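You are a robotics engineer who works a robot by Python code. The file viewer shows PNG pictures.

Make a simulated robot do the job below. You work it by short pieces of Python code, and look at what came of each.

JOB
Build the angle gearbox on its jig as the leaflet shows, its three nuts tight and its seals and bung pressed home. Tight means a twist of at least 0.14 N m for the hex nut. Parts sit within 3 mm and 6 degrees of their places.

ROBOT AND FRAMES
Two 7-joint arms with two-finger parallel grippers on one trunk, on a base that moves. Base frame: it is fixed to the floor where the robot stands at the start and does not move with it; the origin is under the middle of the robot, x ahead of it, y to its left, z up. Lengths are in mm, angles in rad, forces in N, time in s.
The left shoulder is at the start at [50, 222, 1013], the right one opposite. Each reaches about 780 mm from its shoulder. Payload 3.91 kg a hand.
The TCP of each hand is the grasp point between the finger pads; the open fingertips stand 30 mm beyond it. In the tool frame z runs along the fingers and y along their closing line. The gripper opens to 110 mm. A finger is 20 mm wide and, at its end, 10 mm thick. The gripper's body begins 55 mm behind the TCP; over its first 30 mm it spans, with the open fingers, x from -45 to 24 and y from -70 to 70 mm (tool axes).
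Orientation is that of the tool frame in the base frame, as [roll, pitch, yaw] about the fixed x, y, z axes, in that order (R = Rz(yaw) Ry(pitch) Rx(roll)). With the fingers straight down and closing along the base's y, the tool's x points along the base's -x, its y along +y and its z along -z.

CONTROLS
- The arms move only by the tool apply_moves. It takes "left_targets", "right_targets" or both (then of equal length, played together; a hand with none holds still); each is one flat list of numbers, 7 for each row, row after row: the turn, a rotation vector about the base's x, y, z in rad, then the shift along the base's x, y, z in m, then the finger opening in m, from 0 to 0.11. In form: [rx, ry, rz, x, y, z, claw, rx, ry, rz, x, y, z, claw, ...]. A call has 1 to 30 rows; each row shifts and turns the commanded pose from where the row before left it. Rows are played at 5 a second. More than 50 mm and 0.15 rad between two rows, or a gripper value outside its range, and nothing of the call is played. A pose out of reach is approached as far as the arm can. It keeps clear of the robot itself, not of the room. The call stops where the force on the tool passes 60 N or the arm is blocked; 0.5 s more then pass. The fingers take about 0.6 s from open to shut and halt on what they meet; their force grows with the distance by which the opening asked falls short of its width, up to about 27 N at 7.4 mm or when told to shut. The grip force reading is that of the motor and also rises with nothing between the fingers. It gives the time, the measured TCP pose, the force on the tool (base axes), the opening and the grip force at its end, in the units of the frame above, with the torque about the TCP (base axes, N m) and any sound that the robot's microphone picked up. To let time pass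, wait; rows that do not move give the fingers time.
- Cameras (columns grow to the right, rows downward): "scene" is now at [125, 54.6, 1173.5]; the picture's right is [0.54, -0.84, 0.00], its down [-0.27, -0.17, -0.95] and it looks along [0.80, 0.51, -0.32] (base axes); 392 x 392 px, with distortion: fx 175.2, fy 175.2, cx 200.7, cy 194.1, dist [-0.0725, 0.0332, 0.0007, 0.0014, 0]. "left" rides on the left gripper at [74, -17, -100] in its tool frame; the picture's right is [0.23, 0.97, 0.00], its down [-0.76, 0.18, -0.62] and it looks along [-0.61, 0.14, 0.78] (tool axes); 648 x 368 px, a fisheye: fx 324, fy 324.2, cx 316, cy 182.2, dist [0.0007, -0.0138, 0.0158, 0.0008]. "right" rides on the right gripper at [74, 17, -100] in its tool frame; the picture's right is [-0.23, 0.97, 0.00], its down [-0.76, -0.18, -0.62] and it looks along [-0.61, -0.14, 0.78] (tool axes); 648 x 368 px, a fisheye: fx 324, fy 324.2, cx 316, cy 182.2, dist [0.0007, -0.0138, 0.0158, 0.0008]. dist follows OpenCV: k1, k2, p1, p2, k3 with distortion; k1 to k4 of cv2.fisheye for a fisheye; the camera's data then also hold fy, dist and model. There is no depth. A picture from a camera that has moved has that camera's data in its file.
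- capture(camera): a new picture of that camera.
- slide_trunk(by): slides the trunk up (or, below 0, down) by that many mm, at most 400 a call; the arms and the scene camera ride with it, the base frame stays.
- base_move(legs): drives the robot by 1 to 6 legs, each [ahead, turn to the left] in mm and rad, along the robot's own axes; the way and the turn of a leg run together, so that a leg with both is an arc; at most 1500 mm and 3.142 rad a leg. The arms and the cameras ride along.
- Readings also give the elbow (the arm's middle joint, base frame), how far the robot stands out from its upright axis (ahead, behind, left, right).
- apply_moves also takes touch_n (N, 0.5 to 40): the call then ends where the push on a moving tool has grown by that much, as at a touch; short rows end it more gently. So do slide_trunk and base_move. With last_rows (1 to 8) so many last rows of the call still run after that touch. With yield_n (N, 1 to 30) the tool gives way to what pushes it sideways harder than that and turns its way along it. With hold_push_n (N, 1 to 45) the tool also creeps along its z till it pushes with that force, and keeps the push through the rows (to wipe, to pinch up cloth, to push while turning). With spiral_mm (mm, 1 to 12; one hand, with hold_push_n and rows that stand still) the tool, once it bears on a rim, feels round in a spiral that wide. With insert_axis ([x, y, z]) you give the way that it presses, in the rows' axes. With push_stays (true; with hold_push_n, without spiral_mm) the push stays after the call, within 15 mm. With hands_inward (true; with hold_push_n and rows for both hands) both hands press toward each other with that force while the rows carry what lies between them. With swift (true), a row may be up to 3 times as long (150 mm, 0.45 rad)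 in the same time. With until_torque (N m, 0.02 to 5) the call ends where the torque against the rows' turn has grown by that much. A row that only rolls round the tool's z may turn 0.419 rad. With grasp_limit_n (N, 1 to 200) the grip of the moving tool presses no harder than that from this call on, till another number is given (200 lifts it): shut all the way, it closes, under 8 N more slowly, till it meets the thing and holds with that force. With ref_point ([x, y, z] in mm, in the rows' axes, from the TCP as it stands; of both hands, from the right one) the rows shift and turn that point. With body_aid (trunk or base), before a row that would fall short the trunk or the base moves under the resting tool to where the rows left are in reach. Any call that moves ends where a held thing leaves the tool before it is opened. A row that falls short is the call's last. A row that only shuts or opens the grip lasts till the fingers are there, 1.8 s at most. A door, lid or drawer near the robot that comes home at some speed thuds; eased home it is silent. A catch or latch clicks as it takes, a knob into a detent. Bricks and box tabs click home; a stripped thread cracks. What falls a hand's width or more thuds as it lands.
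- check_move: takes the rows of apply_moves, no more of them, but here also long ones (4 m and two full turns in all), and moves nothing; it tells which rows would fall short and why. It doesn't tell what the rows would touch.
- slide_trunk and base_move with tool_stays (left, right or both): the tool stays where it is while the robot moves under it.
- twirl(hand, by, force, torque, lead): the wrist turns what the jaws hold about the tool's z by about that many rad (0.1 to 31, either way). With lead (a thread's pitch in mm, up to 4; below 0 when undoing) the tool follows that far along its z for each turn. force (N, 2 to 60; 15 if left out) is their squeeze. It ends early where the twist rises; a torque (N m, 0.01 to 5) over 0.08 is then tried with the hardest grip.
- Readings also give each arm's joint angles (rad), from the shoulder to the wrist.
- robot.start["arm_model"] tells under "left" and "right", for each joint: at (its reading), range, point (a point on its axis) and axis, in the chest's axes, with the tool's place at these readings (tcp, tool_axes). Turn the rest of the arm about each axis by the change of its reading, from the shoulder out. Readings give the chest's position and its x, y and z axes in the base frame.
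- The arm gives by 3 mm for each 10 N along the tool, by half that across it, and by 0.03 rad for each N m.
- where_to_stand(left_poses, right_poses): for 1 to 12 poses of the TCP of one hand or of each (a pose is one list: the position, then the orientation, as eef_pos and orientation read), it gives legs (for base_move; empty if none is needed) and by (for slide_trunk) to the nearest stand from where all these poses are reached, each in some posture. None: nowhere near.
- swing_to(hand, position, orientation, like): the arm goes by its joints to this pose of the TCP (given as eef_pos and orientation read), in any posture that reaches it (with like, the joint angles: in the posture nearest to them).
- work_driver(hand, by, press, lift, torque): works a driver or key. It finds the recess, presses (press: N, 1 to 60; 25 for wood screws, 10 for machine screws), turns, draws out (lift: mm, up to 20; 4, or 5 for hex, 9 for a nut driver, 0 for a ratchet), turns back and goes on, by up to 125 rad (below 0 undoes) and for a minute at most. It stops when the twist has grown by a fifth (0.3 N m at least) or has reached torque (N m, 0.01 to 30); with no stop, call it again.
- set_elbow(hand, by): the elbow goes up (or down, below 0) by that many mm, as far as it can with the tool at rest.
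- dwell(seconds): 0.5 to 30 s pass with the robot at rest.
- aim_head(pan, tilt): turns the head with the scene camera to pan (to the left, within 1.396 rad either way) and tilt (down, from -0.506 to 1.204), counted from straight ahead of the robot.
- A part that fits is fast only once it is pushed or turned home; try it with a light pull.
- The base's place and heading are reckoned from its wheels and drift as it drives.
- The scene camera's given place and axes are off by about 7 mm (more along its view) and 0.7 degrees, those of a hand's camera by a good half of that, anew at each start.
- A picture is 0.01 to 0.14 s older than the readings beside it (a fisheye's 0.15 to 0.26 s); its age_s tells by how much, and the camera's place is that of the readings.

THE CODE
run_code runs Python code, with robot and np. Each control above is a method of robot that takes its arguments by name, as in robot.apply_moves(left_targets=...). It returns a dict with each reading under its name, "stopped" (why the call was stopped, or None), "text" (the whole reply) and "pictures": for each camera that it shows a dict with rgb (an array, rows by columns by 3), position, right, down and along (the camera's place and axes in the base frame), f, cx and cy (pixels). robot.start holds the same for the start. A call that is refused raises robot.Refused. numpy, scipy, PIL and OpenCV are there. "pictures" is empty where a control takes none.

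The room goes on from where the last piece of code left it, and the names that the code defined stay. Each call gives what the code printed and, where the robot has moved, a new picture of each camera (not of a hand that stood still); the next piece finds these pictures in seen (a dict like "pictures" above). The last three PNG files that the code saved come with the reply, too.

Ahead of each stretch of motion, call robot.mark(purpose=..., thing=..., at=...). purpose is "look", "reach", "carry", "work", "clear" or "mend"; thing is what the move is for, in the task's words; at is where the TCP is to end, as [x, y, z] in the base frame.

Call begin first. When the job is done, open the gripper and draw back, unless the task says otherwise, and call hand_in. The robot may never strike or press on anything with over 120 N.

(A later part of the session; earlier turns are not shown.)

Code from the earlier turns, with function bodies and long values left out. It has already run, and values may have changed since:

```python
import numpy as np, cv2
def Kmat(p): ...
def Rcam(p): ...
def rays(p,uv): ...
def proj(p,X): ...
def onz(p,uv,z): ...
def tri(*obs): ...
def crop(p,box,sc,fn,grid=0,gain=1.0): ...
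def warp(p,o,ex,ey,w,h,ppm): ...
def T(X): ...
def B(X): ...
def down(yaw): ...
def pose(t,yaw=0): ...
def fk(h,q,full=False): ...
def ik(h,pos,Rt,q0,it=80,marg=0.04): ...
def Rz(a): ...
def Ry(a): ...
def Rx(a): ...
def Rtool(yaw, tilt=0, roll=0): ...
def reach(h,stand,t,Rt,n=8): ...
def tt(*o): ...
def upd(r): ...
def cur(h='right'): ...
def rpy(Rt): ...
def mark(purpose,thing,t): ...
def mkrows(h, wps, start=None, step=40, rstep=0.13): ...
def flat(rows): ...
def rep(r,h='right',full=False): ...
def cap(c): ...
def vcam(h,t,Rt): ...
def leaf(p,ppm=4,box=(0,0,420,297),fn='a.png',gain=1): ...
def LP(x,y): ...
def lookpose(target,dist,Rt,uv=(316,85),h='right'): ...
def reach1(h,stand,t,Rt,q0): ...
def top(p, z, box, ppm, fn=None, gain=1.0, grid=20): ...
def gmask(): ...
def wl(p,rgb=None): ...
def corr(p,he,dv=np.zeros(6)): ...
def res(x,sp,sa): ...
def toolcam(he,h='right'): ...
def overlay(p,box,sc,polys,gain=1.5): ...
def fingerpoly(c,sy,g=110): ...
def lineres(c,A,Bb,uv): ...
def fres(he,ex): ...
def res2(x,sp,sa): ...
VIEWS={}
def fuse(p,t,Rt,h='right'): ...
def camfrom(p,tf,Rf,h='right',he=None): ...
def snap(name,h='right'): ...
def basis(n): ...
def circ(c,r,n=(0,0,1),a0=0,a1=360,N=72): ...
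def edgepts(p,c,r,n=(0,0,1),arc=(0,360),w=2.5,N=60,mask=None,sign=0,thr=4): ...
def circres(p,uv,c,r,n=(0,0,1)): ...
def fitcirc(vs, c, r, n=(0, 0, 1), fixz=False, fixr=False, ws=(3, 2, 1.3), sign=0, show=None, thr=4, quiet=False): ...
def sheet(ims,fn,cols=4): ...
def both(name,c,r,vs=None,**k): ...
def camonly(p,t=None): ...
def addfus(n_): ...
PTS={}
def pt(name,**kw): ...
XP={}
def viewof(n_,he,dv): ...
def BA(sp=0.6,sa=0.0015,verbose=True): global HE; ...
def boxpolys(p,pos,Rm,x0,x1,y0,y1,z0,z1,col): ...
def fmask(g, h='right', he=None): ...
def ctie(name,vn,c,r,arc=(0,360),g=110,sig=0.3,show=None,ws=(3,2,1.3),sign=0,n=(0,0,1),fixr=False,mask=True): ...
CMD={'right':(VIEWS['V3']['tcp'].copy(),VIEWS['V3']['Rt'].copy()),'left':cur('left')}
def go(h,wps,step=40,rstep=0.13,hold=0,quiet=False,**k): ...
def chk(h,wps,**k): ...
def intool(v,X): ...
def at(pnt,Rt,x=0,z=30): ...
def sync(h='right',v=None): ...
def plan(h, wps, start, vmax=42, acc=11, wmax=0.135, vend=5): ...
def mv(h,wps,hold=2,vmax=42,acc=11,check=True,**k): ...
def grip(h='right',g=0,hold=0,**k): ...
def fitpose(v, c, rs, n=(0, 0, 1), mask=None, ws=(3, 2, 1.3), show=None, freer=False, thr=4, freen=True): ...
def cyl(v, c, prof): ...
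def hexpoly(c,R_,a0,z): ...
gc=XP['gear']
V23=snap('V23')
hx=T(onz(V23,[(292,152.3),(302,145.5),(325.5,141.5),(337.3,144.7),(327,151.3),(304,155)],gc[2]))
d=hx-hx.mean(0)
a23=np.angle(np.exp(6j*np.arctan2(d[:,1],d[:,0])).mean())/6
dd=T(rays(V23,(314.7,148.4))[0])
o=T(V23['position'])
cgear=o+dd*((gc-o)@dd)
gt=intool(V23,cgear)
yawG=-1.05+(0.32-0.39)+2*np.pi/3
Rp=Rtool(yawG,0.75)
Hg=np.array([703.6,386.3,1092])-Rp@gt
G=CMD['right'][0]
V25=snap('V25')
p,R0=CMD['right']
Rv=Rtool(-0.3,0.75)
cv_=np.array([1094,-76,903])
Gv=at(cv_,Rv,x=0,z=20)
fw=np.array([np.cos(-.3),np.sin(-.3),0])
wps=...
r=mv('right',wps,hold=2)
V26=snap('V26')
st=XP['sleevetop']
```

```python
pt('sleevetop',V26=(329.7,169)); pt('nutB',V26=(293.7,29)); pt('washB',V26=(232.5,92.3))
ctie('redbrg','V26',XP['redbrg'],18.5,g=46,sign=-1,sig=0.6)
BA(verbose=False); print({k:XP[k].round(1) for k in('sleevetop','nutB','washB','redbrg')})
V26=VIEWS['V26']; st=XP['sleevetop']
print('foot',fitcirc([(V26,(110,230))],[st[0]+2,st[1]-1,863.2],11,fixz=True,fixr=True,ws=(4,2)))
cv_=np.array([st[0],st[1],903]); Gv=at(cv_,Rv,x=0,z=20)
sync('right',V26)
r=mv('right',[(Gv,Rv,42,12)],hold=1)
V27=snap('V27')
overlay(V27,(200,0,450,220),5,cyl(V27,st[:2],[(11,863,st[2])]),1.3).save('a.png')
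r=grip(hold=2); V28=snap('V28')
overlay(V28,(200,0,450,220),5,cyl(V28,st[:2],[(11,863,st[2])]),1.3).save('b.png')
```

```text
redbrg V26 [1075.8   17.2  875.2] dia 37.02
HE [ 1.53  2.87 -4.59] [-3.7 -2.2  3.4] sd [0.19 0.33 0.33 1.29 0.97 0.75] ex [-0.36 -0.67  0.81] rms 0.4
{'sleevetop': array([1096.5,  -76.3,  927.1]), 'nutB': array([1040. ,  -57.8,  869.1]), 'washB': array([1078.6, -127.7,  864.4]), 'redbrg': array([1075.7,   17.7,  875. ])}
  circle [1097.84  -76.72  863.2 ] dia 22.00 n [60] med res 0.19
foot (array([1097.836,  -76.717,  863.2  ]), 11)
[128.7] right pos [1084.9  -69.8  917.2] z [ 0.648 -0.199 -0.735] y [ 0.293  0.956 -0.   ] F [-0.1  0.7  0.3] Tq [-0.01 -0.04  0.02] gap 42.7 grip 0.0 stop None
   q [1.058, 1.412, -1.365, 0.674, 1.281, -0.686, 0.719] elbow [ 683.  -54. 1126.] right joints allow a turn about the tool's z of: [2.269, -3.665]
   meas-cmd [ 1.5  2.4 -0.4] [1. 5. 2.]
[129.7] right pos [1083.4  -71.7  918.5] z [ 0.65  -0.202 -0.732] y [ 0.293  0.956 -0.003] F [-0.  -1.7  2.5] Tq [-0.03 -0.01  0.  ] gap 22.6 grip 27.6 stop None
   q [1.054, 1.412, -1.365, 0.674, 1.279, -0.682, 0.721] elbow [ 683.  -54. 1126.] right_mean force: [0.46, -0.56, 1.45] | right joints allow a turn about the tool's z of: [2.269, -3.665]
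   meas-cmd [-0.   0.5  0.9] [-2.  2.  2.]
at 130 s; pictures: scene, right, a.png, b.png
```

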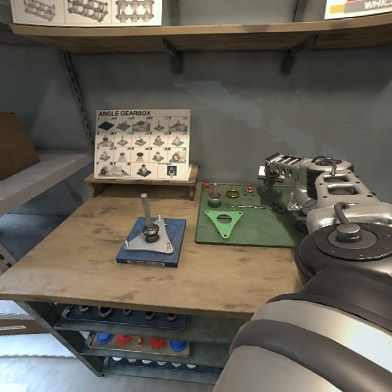

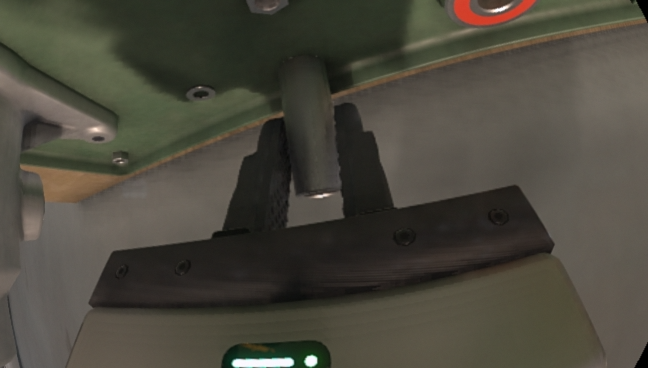

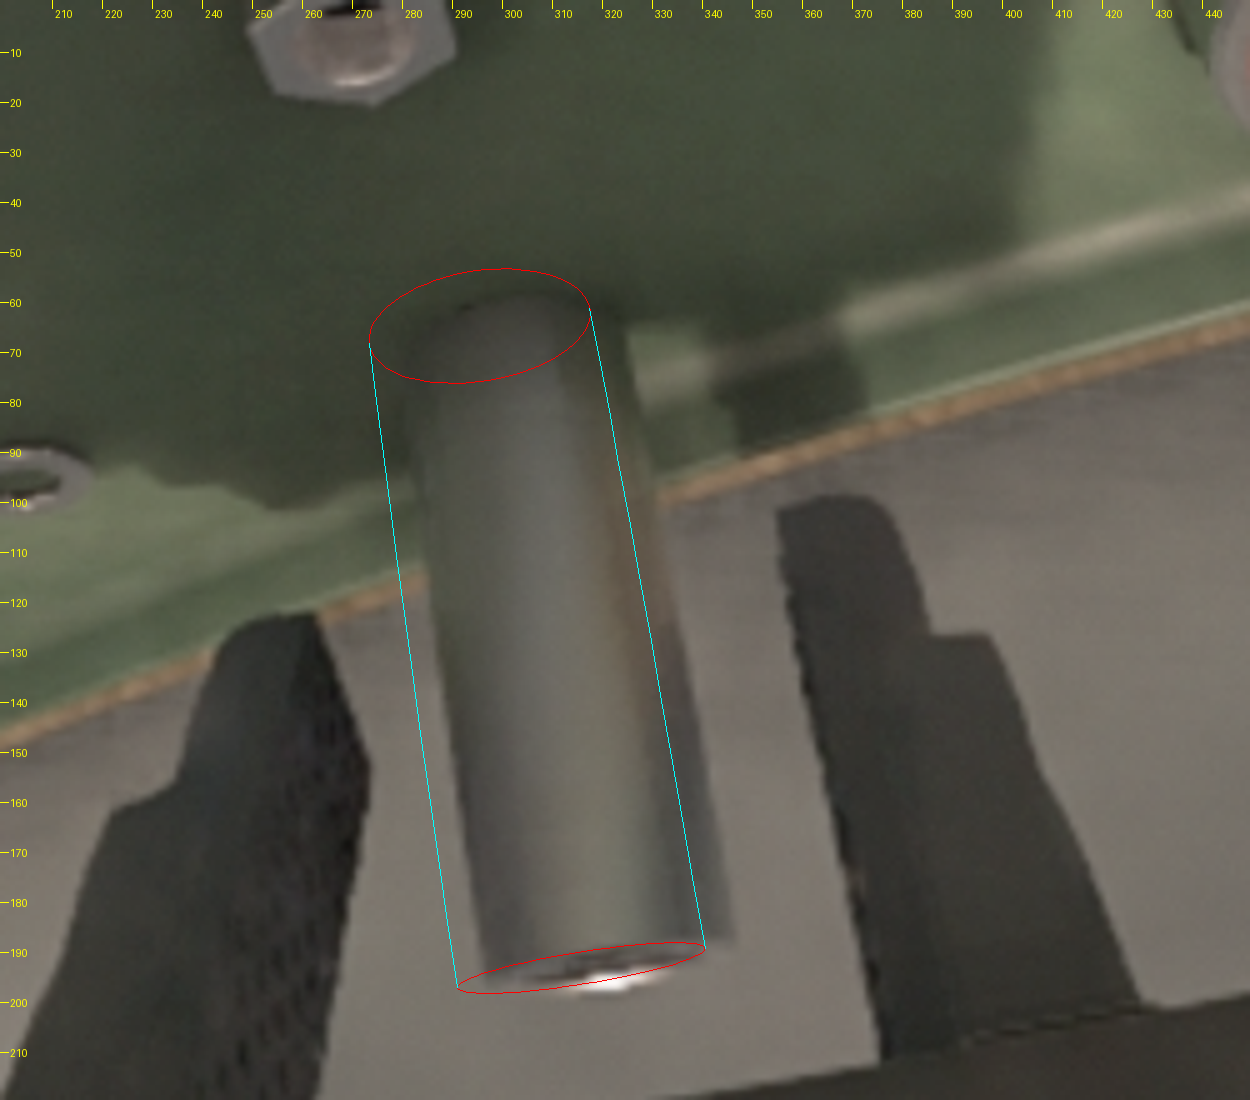

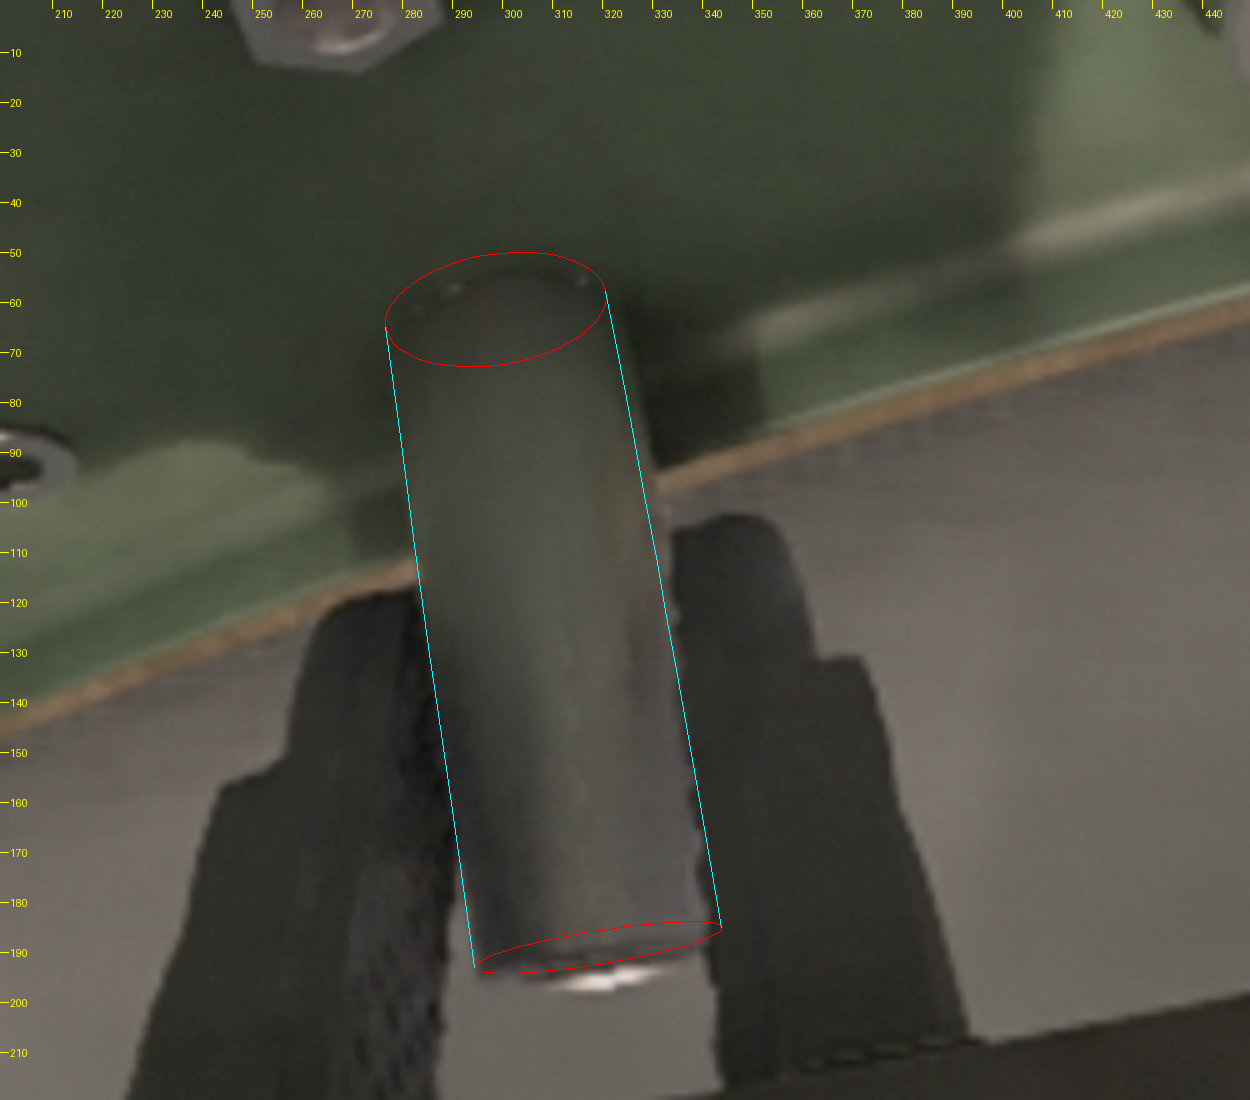

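```python
dd=T(rays(V28,(318.7,192.7))[0]); o=T(V28['position']); sT=o+dd*((np.array([1097.3,-76.4,928])-o)@dd); print(sT)
sTt=intool(V28,sT); sBt=intool(V28,np.r_[sT[:2],863.2]); print(sTt,sBt)
sync('right',V28); G=CMD['right'][0]
Rp=Rz(1.1)@CMD['right'][1]; Hv=np.array([703.6,386.3,1066])-Rp@sBt
wps=[(G+[-2,0,20],None,None,10),(G+[-50,25,70],None,None),(Hv+[90,-110,-5],Rz(0.8)@CMD['right'][1],None),(Hv,Rp,None,25)]
if chk('right',wps+[(Hv-[0,0,126],None,None)]):
    mark('carry','spacer sleeve',Hv-[0,0,126])
    r=mv('right',wps,hold=3,check=False); V29=snap('V29')
    cT=V29['tcp']+V29['Rt']@sTt; cB=V29['tcp']+V29['Rt']@sBt; print(cT,cB)
    pl=cyl(V29,np.array([703.6,386.3]),[(8.5,950,1055)])+cyl(V29,cB[:2],[(11.5,cB[2],cT[2])])
    overlay(V29,(230,0,400,210),6,pl,1.4).save('a.png')
```

```text
[1097.054  -77.042  928.419]
[-17.082  -1.32    2.655] [27.346 -1.133 50.401]
[134.8] right pos [ 692.1  377.6 1120.3] z [ 0.473  0.488 -0.734] y [-0.719  0.695 -0.   ] F [-0.2 -1.2 -1.2] Tq [-0.   -0.01  0.03] gap 22.6 grip 26.8 stop None
   q [1.438, 1.08, -1.009, 2.197, 1.086, -1.662, 1.08] elbow [ 708.   45. 1144.] right_mean force: [0.1, 0.16, -0.98] | right joints allow a turn about the tool's z of: [2.094, -4.189]
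   meas-cmd [-0.6  0.7 -1.2] [-0.  3.  1.]
[ 703.901  387.716 1129.168] [ 703.635  387.64  1063.949]
at 135 s; pictures: scene, right, a.png
```

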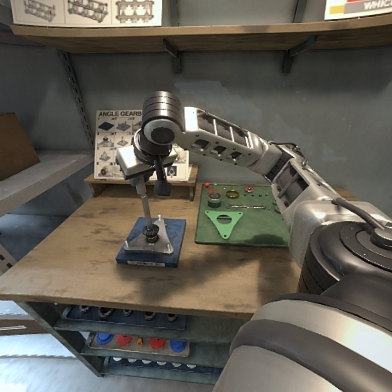

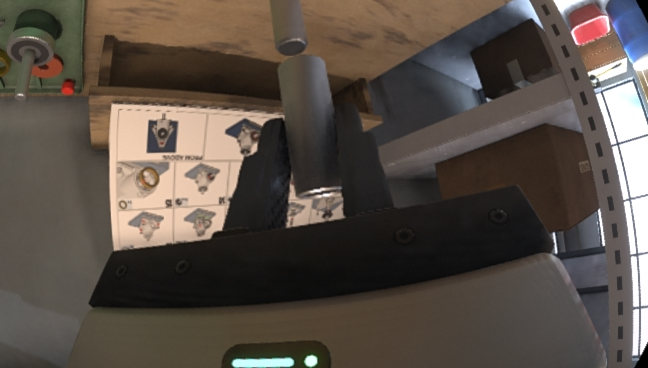

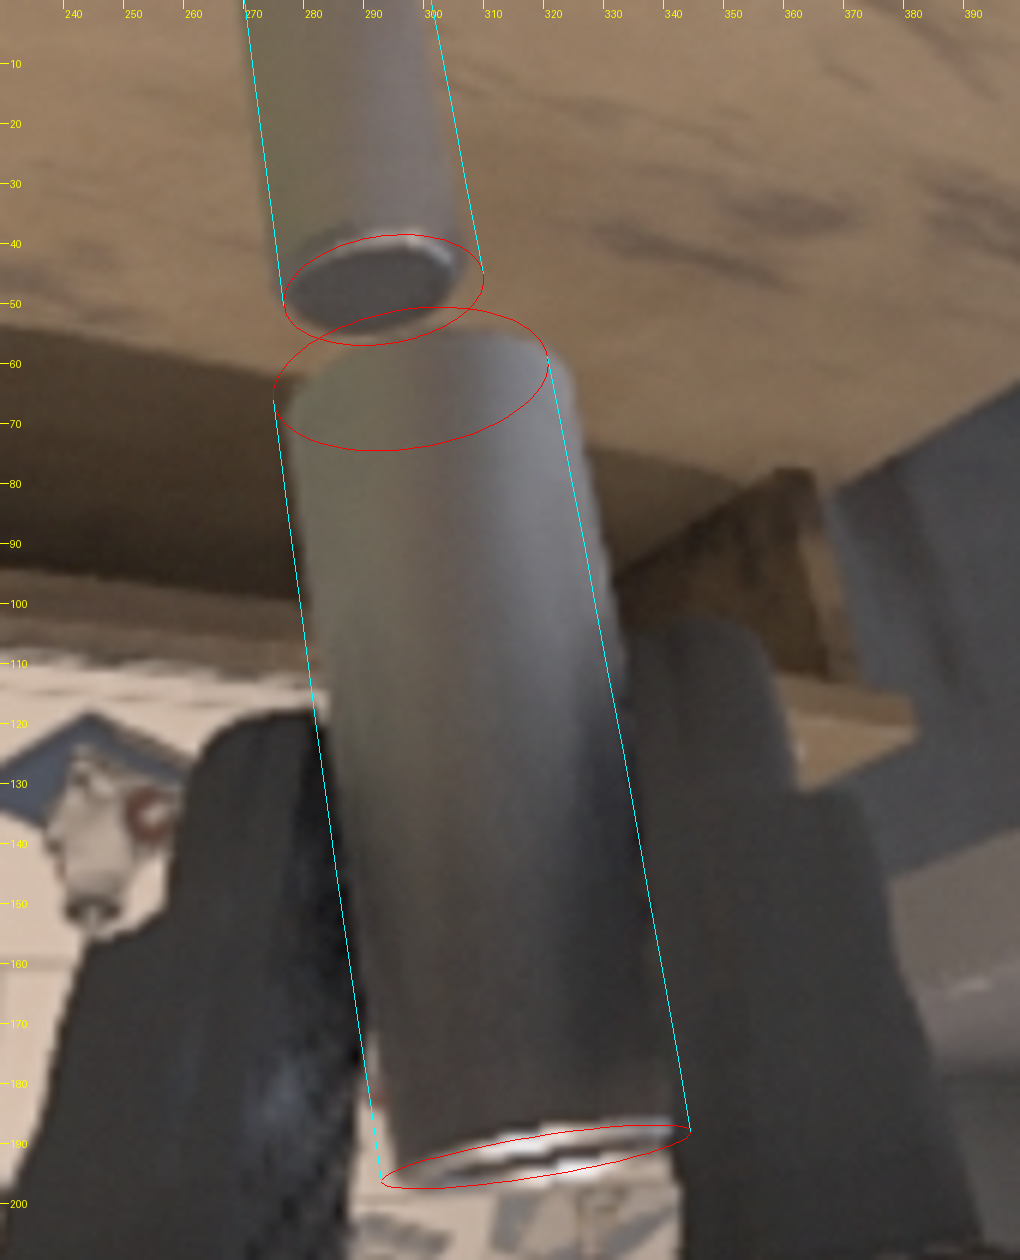

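```python
yv=CMD['right'][1][:,1]; fv=np.array([yv[1],-yv[0],0])
p=CMD['right'][0]-3.5*yv-1.8*fv
r=go('right',[(p+[0,0,-3],None,None,3),(p+[0,0,-24],None,None,3.5)],touch_n=4)
V30=snap('V30'); crop(V30,(230,0,400,210),5,'a.png',10,1.4)
```

```text
[136.8] right pos [ 695.3  374.8 1095.4] z [ 0.473  0.488 -0.734] y [-0.719  0.695 -0.   ] F [-0.   0.8 -0.1] Tq [0.   0.06 0.03] gap 22.6 grip 26.8 stop None
   q [1.372, 1.124, -1.026, 2.236, 1.038, -1.602, 1.098] elbow [ 707.   32. 1136.] right joints allow a turn about the tool's z of: [2.094, -4.189]
   meas-cmd [ 1.3  1.6 -2.1] [-0.  3.  1.]
at 137 s; pictures: scene, right, a.png
```

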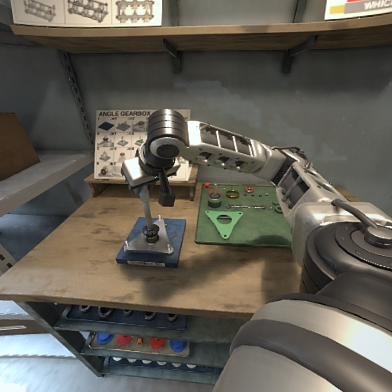

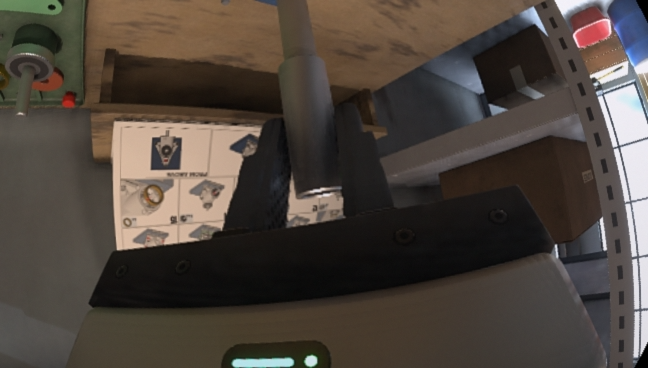

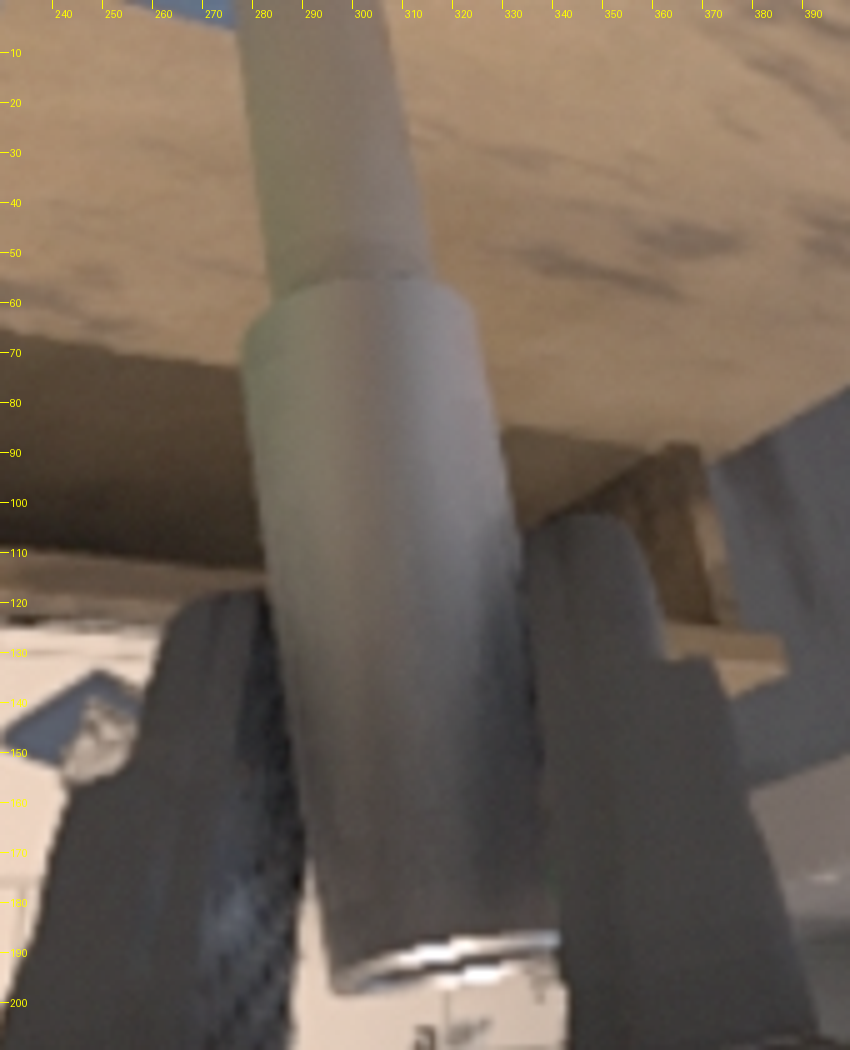

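```python
p=CMD['right'][0].copy()
r=go('right',[(p+[0,0,-102],None,None,5)],touch_n=6,hold=2)
V31=snap('V31'); print(V31['tcp']+V31['Rt']@sBt); crop(V31,(200,0,430,210),5,'a.png',10,1.4)
```

```text
[141.6] right pos [694.  374.2 993.9] z [ 0.474  0.487 -0.733] y [-0.717  0.697 -0.   ] F [ 0.3 -0.6  3.2] Tq [ 0.01 -0.06  0.03] gap 22.6 grip 26.9 stop None
   q [1.115, 1.168, -1.147, 2.278, 0.745, -1.395, 1.204] elbow [ 699.   10. 1105.] right_mean force: [-0.75, 0.84, 3.64] | right joints allow a turn about the tool's z of: [3.142, -4.363]
   meas-cmd [-0.   1.  -1.6] [ 1.  3. -2.]
[704.944 383.886 938.748]
at 142 s; pictures: scene, right, a.png
```

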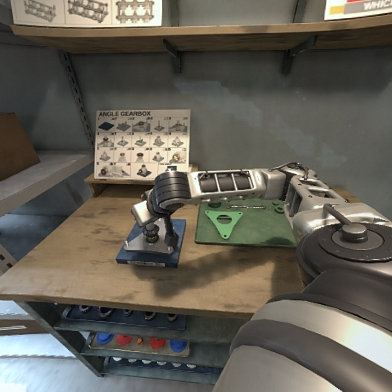

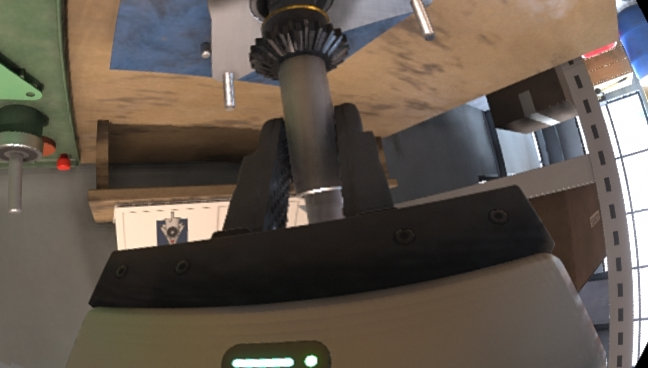

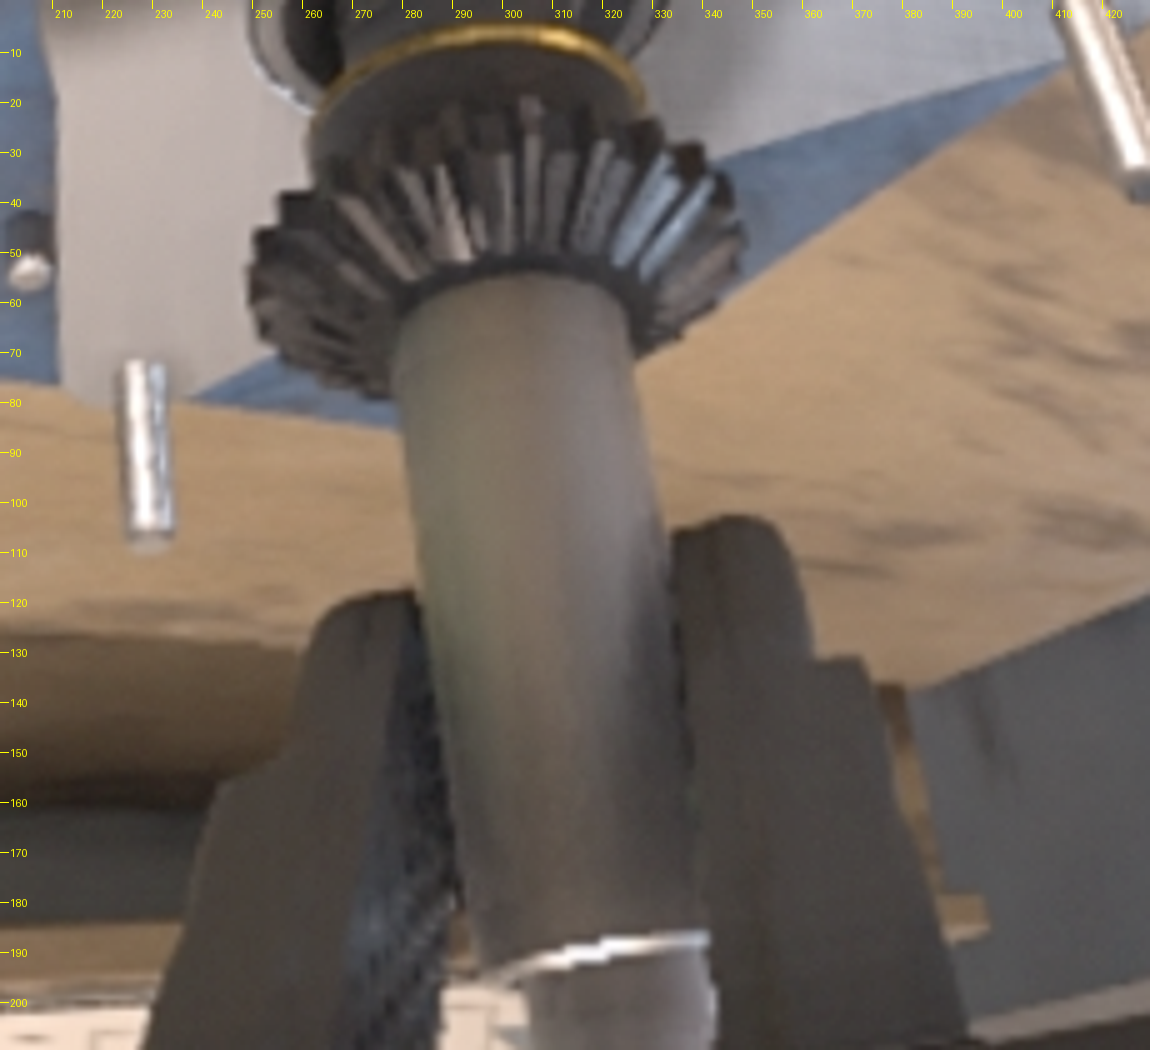

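```python
mark('clear','spacer sleeve',cur()[0]-55*CMD['right'][1][:,2])
r=grip(g=50,quiet=True,hold=2); V32=snap('V32'); addfus('V32')
V15,V16=VIEWS['V15'],VIEWS['V16']
sheet([crop(V15,(30,25,160,180),5,None,10),crop(V16,(20,35,150,190),5,None,10)],'a.png')
crop(V32,(200,0,470,130),6,'b.png',10,1.2)
sheet([crop(VIEWS['V21'],(175,0,255,160),5,None,10,1.2),crop(VIEWS['V21'],(420,50,500,150),6,None,10,1.2),crop(VIEWS['V12'],(150,0,230,60),6,None,10,1.2),crop(VIEWS['V12'],(440,80,510,160),6,None,10,1.2)],'c.png')
```

```text
at 143 s; pictures: scene, right, a.png, b.png, c.png
```

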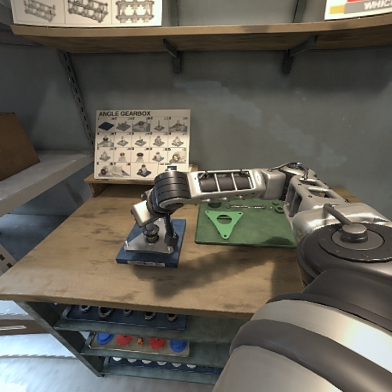

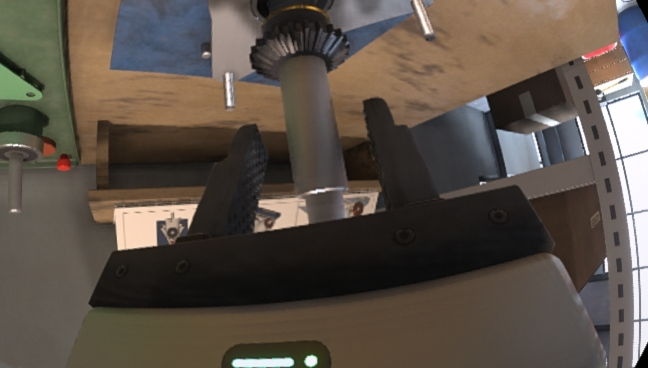

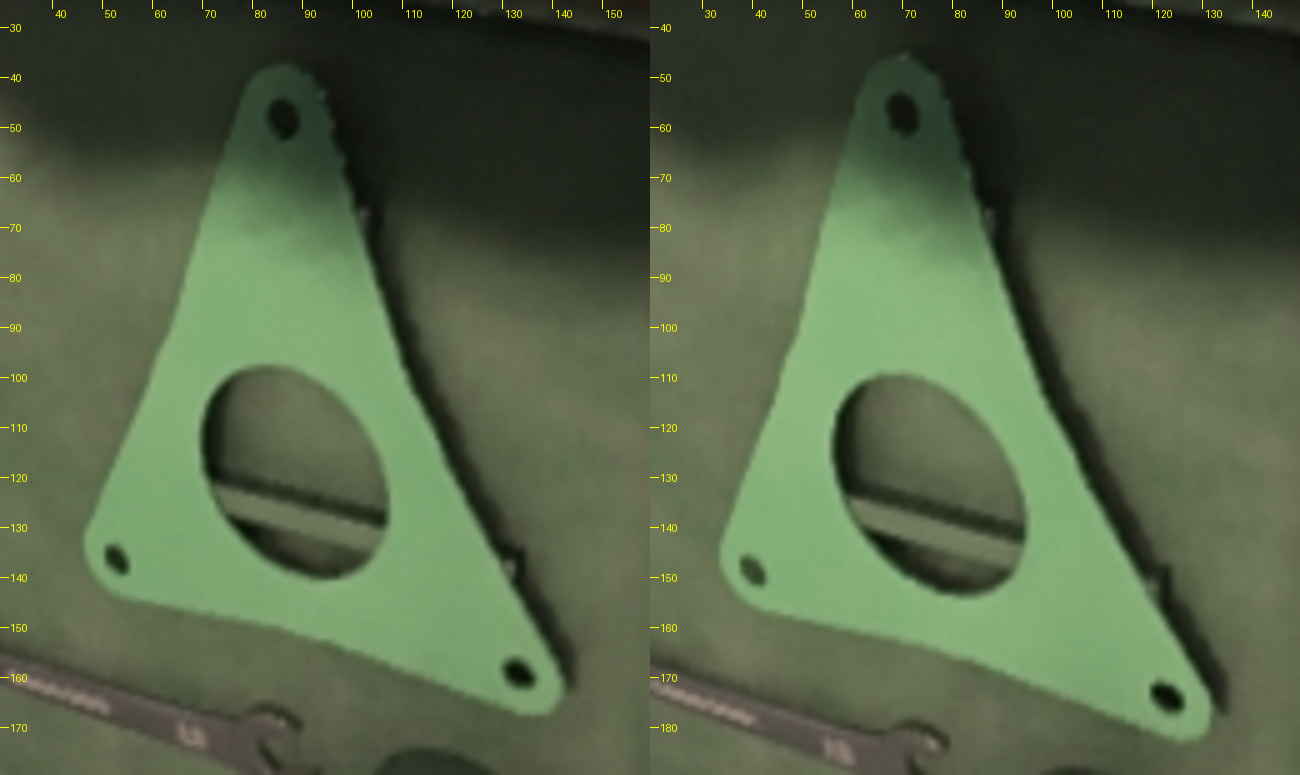

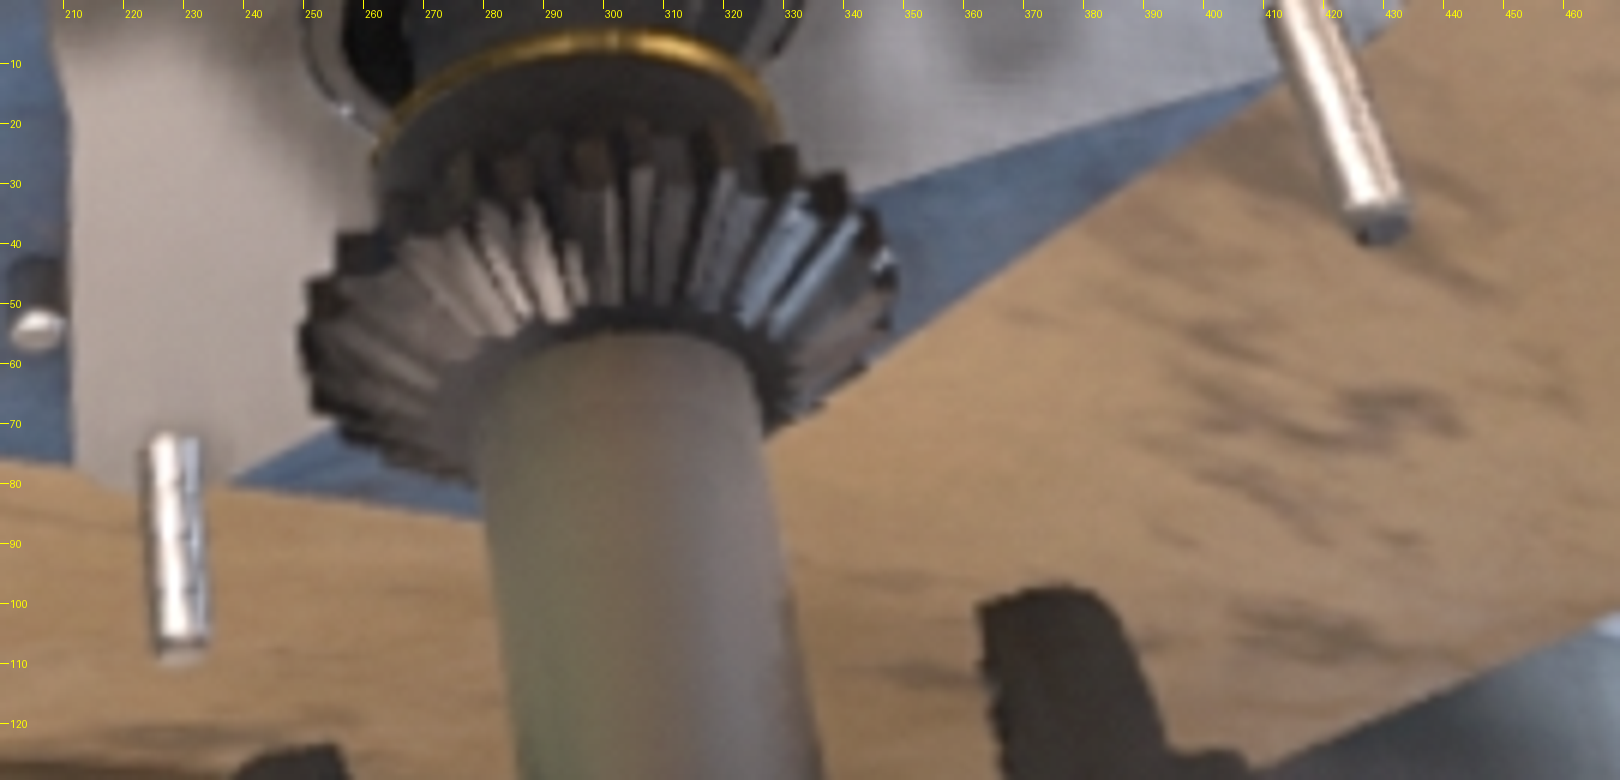

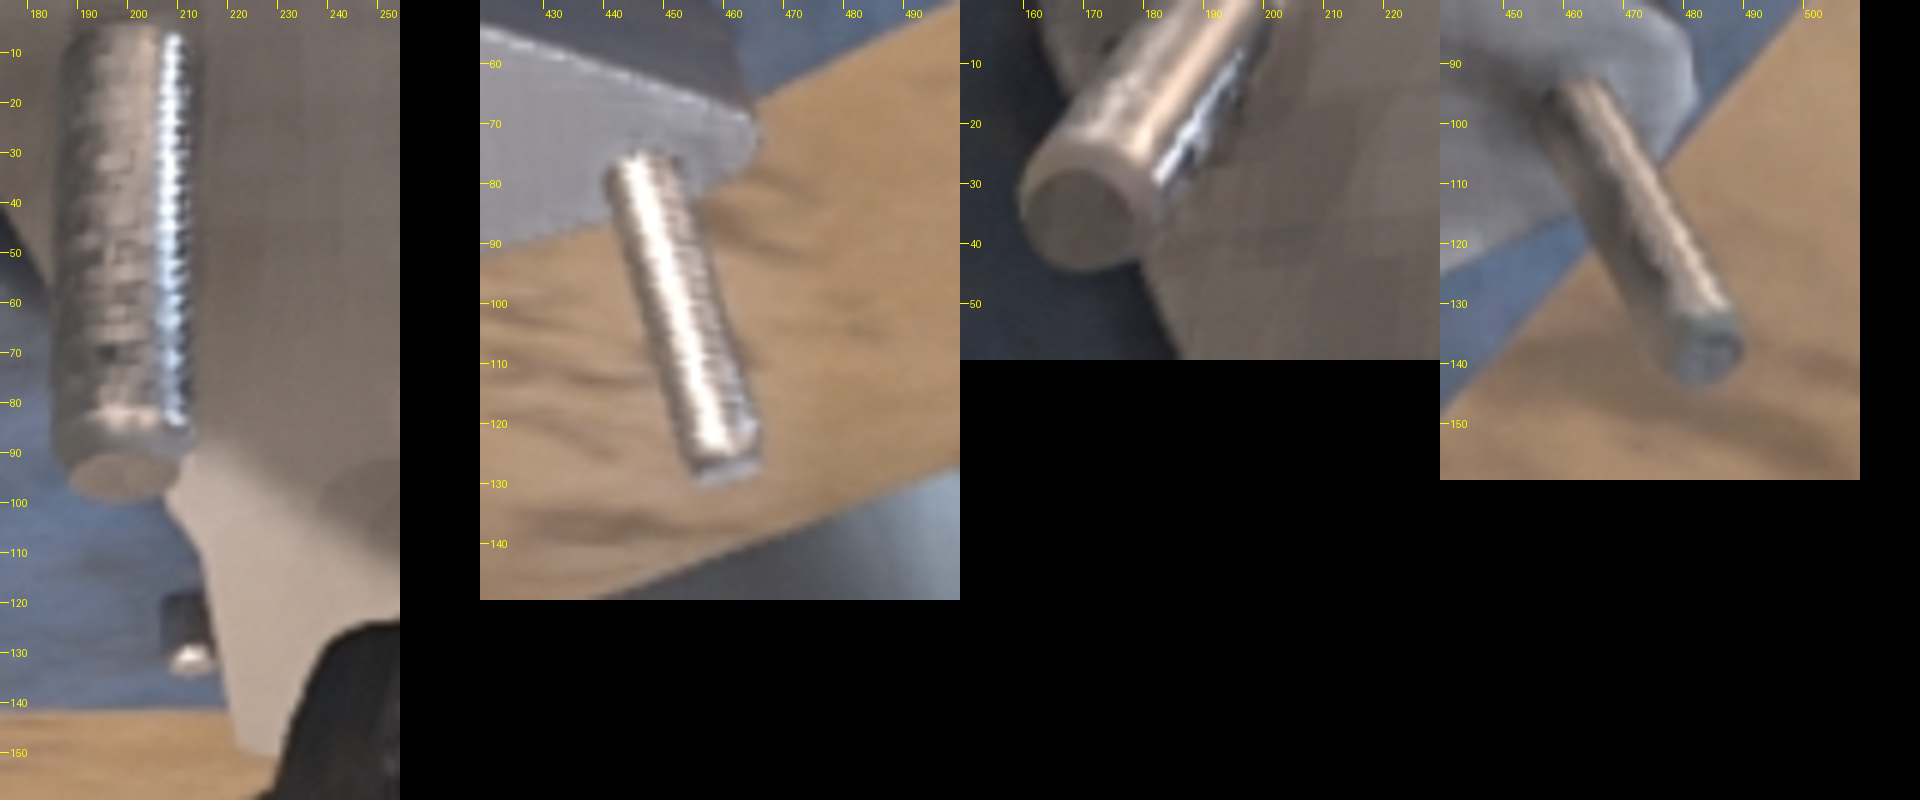

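```python
pt('gasA',V15=(86.2,48.2),V16=(70,57.3),P1=(45,73.3)); pt('gasR',V15=(52.8,136.3),V16=(40,148.5)); pt('gasL',V15=(133.2,159),V16=(123,174))
pt('sR',V21=(199,95,1.0),V12=(169.7,36.2),V8=(302,4.5),V11=(191.3,8.5)); pt('sL',V21=(460.7,128),V12=(483.7,138.7),V11=(457,100.7),V32=(429.3,37.2)); pt('sA',V32=(229.7,109))
crop(V16,(255,140,305,190),10,'b.png',5,1.2)
pt('sA',V16=(278.7,176,0.8))
pt('pinR',V21=(212.5,132),V32=(205.7,54.7)); pt('pinL',V12=(305.3,199.5),V11=(302.7,169))
pt('jigBR',V21=(112,141.7,0.7),V32=(109.7,69,0.7))
BA(verbose=False)
for k in('gasA','gasR','gasL','sR','sL','sA','brgJ','pinR','pinL','jigBR'): print(k,XP[k].round(1),[round(float(np.linalg.norm(proj(VIEWS[o[0]],B(XP[k]))[0]-o[1])),1) for o in PTS[k]])
top(VIEWS['V16'],XP['gasR'][2],(730,910,60,240),5,'a.png',1.0,10)
```

```text
HE [ 1.51  2.89 -4.63] [-3.8 -2.2  3.3] sd [0.19 0.32 0.32 1.25 0.93 0.72] ex [-0.36 -0.72  0.81] rms 0.44
gasA [752.6 155.3 873.1] [0.2, 0.1, 0.1]
gasR [880.4  88.7 872.4] [0.1, 0.2, 0.1, 0.1, 0.2]
gasL [882.1 216.8 872.1] [0.1, 0.1, 0.5, 0.3, 0.1]
sR [661.4 323.6 925.7] [0.1, 0.4, 0.6, 0.7]
sL [664.4 449.5 926.2] [0.4, 0.5, 1.3, 0.2]
sA [789.2 383.2 926.4] [0.4, 1.6]
brgJ [703.5 386.2 896.4] [0.3, 0.2, 0.7, 0.1]
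pinR [773.4 360.3 893.7] [0.3, 0.4, 0.0, 0.4]
pinL [773.9 409.6 893.3] [0.1, 0.2, 0.2, 0.3]
jigBR [817.  295.6 884.2] [0.1, 0.1, 0.2, 0.3, 0.2, 0.3]
at 143 s; pictures: b.png, a.png
```

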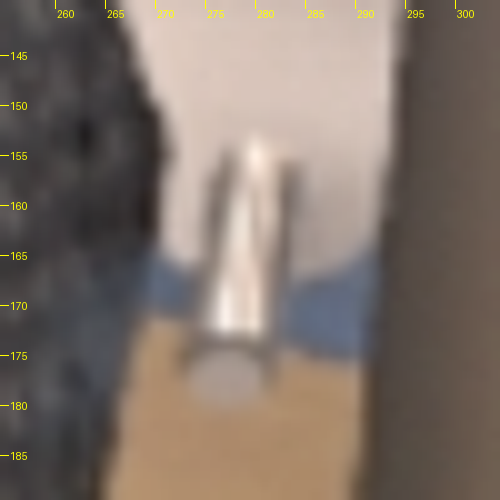

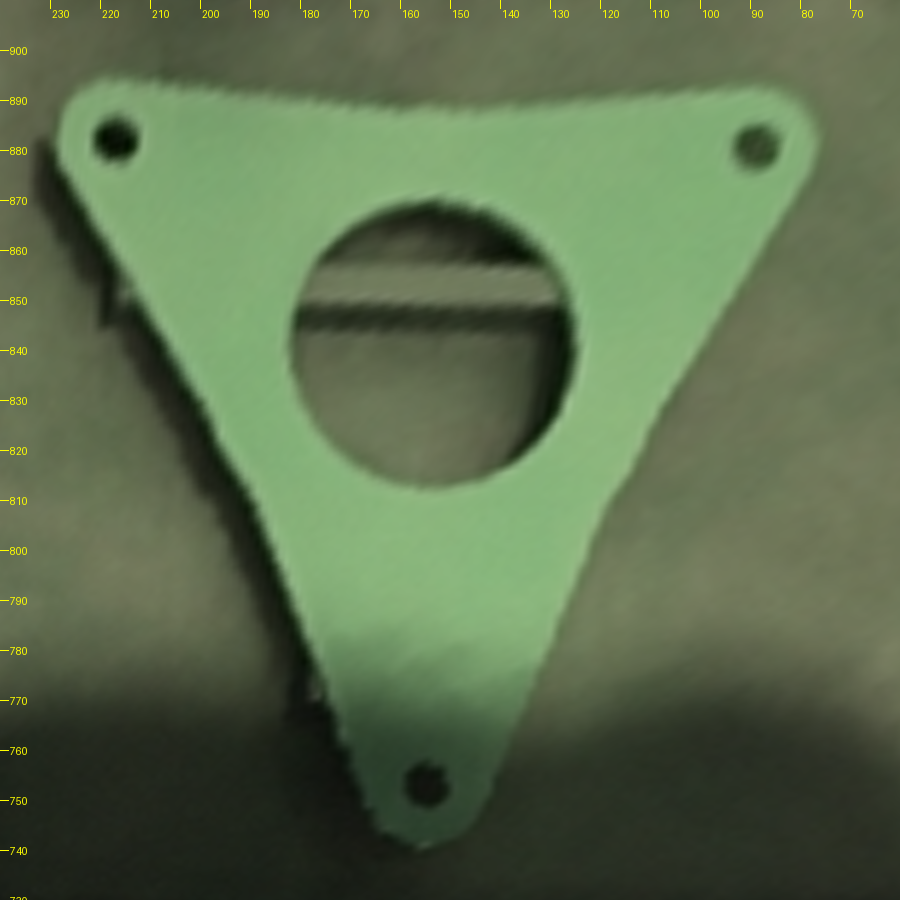

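```python
PTS['sA']=[o for o in PTS['sA'] if o[0]!='V16']; pt('sA',V16=(277.3,177.2))
hg=-0.017; ax=np.array([np.cos(hg),np.sin(hg),0]); GC=np.array([841.3,153.6,872.5])
Rk=Rtool(hg,0.22); Gk=at(GC-38*ax+[0,0,-3.8],Rk,x=-10,z=29.5)
sync('right',VIEWS['V32']); p,R0=CMD['right']
wps=[(p-55*R0[:,2],None,None),([735,255,1020],Rtool(0.45,0.5),70),(Gk+[-5,8,50],Rk,86),(Gk+[0,0,16],Rk,86,14)]
mark('reach','gasket',Gk)
r=mv('right',wps,hold=2); V33=snap('V33'); addfus('V33')
sh=[]; c,rr=fitcirc([(V33,(0,360),fmask(86))],GC,28.5,fixz=True,show=sh); 
ca,_=fitcirc([(V33,(0,360),fmask(86))],XP['gasA'],4.5,fixz=True,show=sh); sheet(sh,'a.png')
```

```text
[146.5] right pos [786.8 153.4 910.4] z [ 0.212 -0.004 -0.977] y [0.02  1.    0.001] F [0.5 0.2 0. ] Tq [-0.02  0.01 -0.04] gap 85.9 grip 0.1 stop None
   q [0.934, 1.662, -1.176, 2.011, 1.299, -1.278, 1.361] elbow [ 648. -109. 1167.] right_mean force: [0.29, -0.06, -0.24] | right joints allow a turn about the tool's z of: [1.571, -4.363]
   meas-cmd [-0.3 -1.1 -0.9] [ 1.  6. -3.]
  circle [840.41 152.96 872.5 ] dia 57.62 n [59] med res 0.20
  circle [751.9  154.18 873.12] dia 9.06 n [60] med res 0.19
at 147 s; pictures: scene, right, a.png
```

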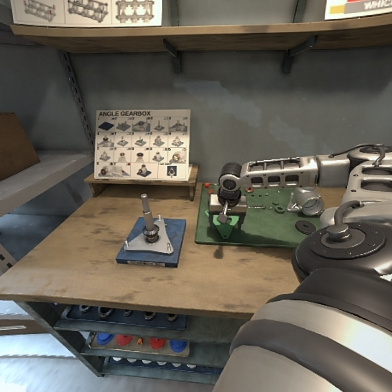

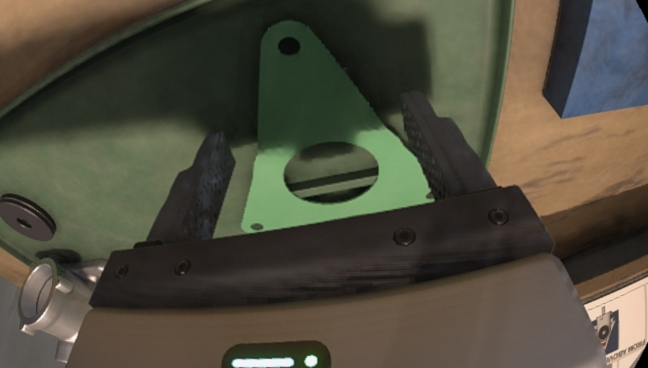

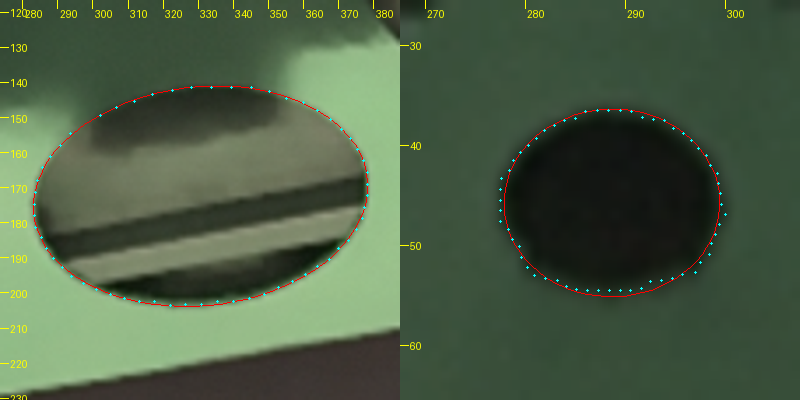

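```python
p=CMD['right'][0]+[-0.6,0.3,-15.3]
r=go('right',[(p,None,78,5)],touch_n=4)
r=grip(hold=1); V34=snap('V34')
if r['right_finger_gap']>55:
    mark('carry','gasket',[750,385,920])
    r=mv('right',[(CMD['right'][0]+[0,0,18],None,None,8)],hold=2,check=False); V35=snap('V35')
    sheet([crop(V34,(200,0,480,240),3,None,10,1.2),crop(V35,(200,0,480,240),3,None,10,1.2)],'a.png')
```

```text
[147.8] right pos [786.2 153.3 897.3] z [ 0.214 -0.003 -0.977] y [0.018 1.    0.001] F [0.4 0.4 0.2] Tq [ 0.    0.   -0.02] gap 77.6 grip 0.1 stop None
   q [0.908, 1.649, -1.199, 2.004, 1.271, -1.239, 1.381] elbow [ 648. -106. 1161.] right joints allow a turn about the tool's z of: [1.571, -4.363]
   meas-cmd [-0.3 -1.5  1.3] [ 1.  4. -1.]
[149.0] right pos [786.2 152.9 896.1] z [ 0.214 -0.001 -0.977] y [0.018 1.    0.003] F [-0.9  0.5  0. ] Tq [-0.04 -0.02  0.  ] gap 39.3 grip 25.7 stop None
   q [0.908, 1.651, -1.201, 2.004, 1.272, -1.236, 1.377] elbow [ 651. -100. 1166.] right_mean force: [0.24, 0.03, 0.28] | right joints allow a turn about the tool's z of: [1.571, -4.363]
   meas-cmd [-0.3 -1.9  0.1] [ 3.  4. -1.]
at 149 s; pictures: scene, right
```

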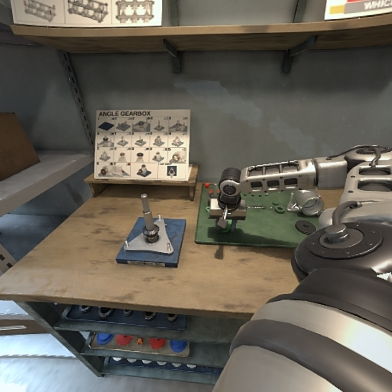

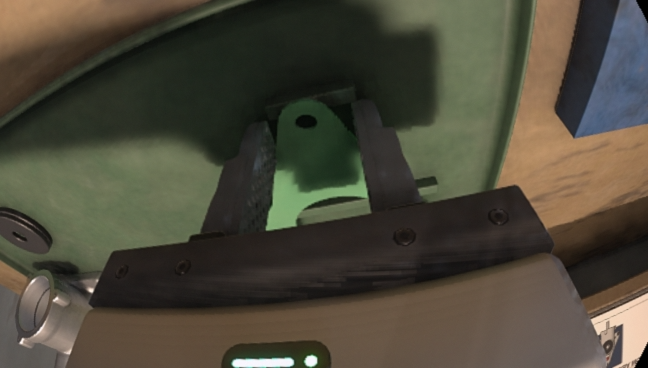

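```python
V34b=snap('V34b')
crop(V34b,(220,60,460,240),6,'a.png',10,1.6)
crop(seen['scene'],(185,165,275,255),11,'b.png',10,1.3)
print(T(onz(V34b,(306,121.5),872.5)),T(onz(V34,(306,121.5),872.5)))
```

```text
[782.688 152.227 872.5  ] [782.688 152.227 872.5  ]
at 149 s; pictures: a.png, b.png
```

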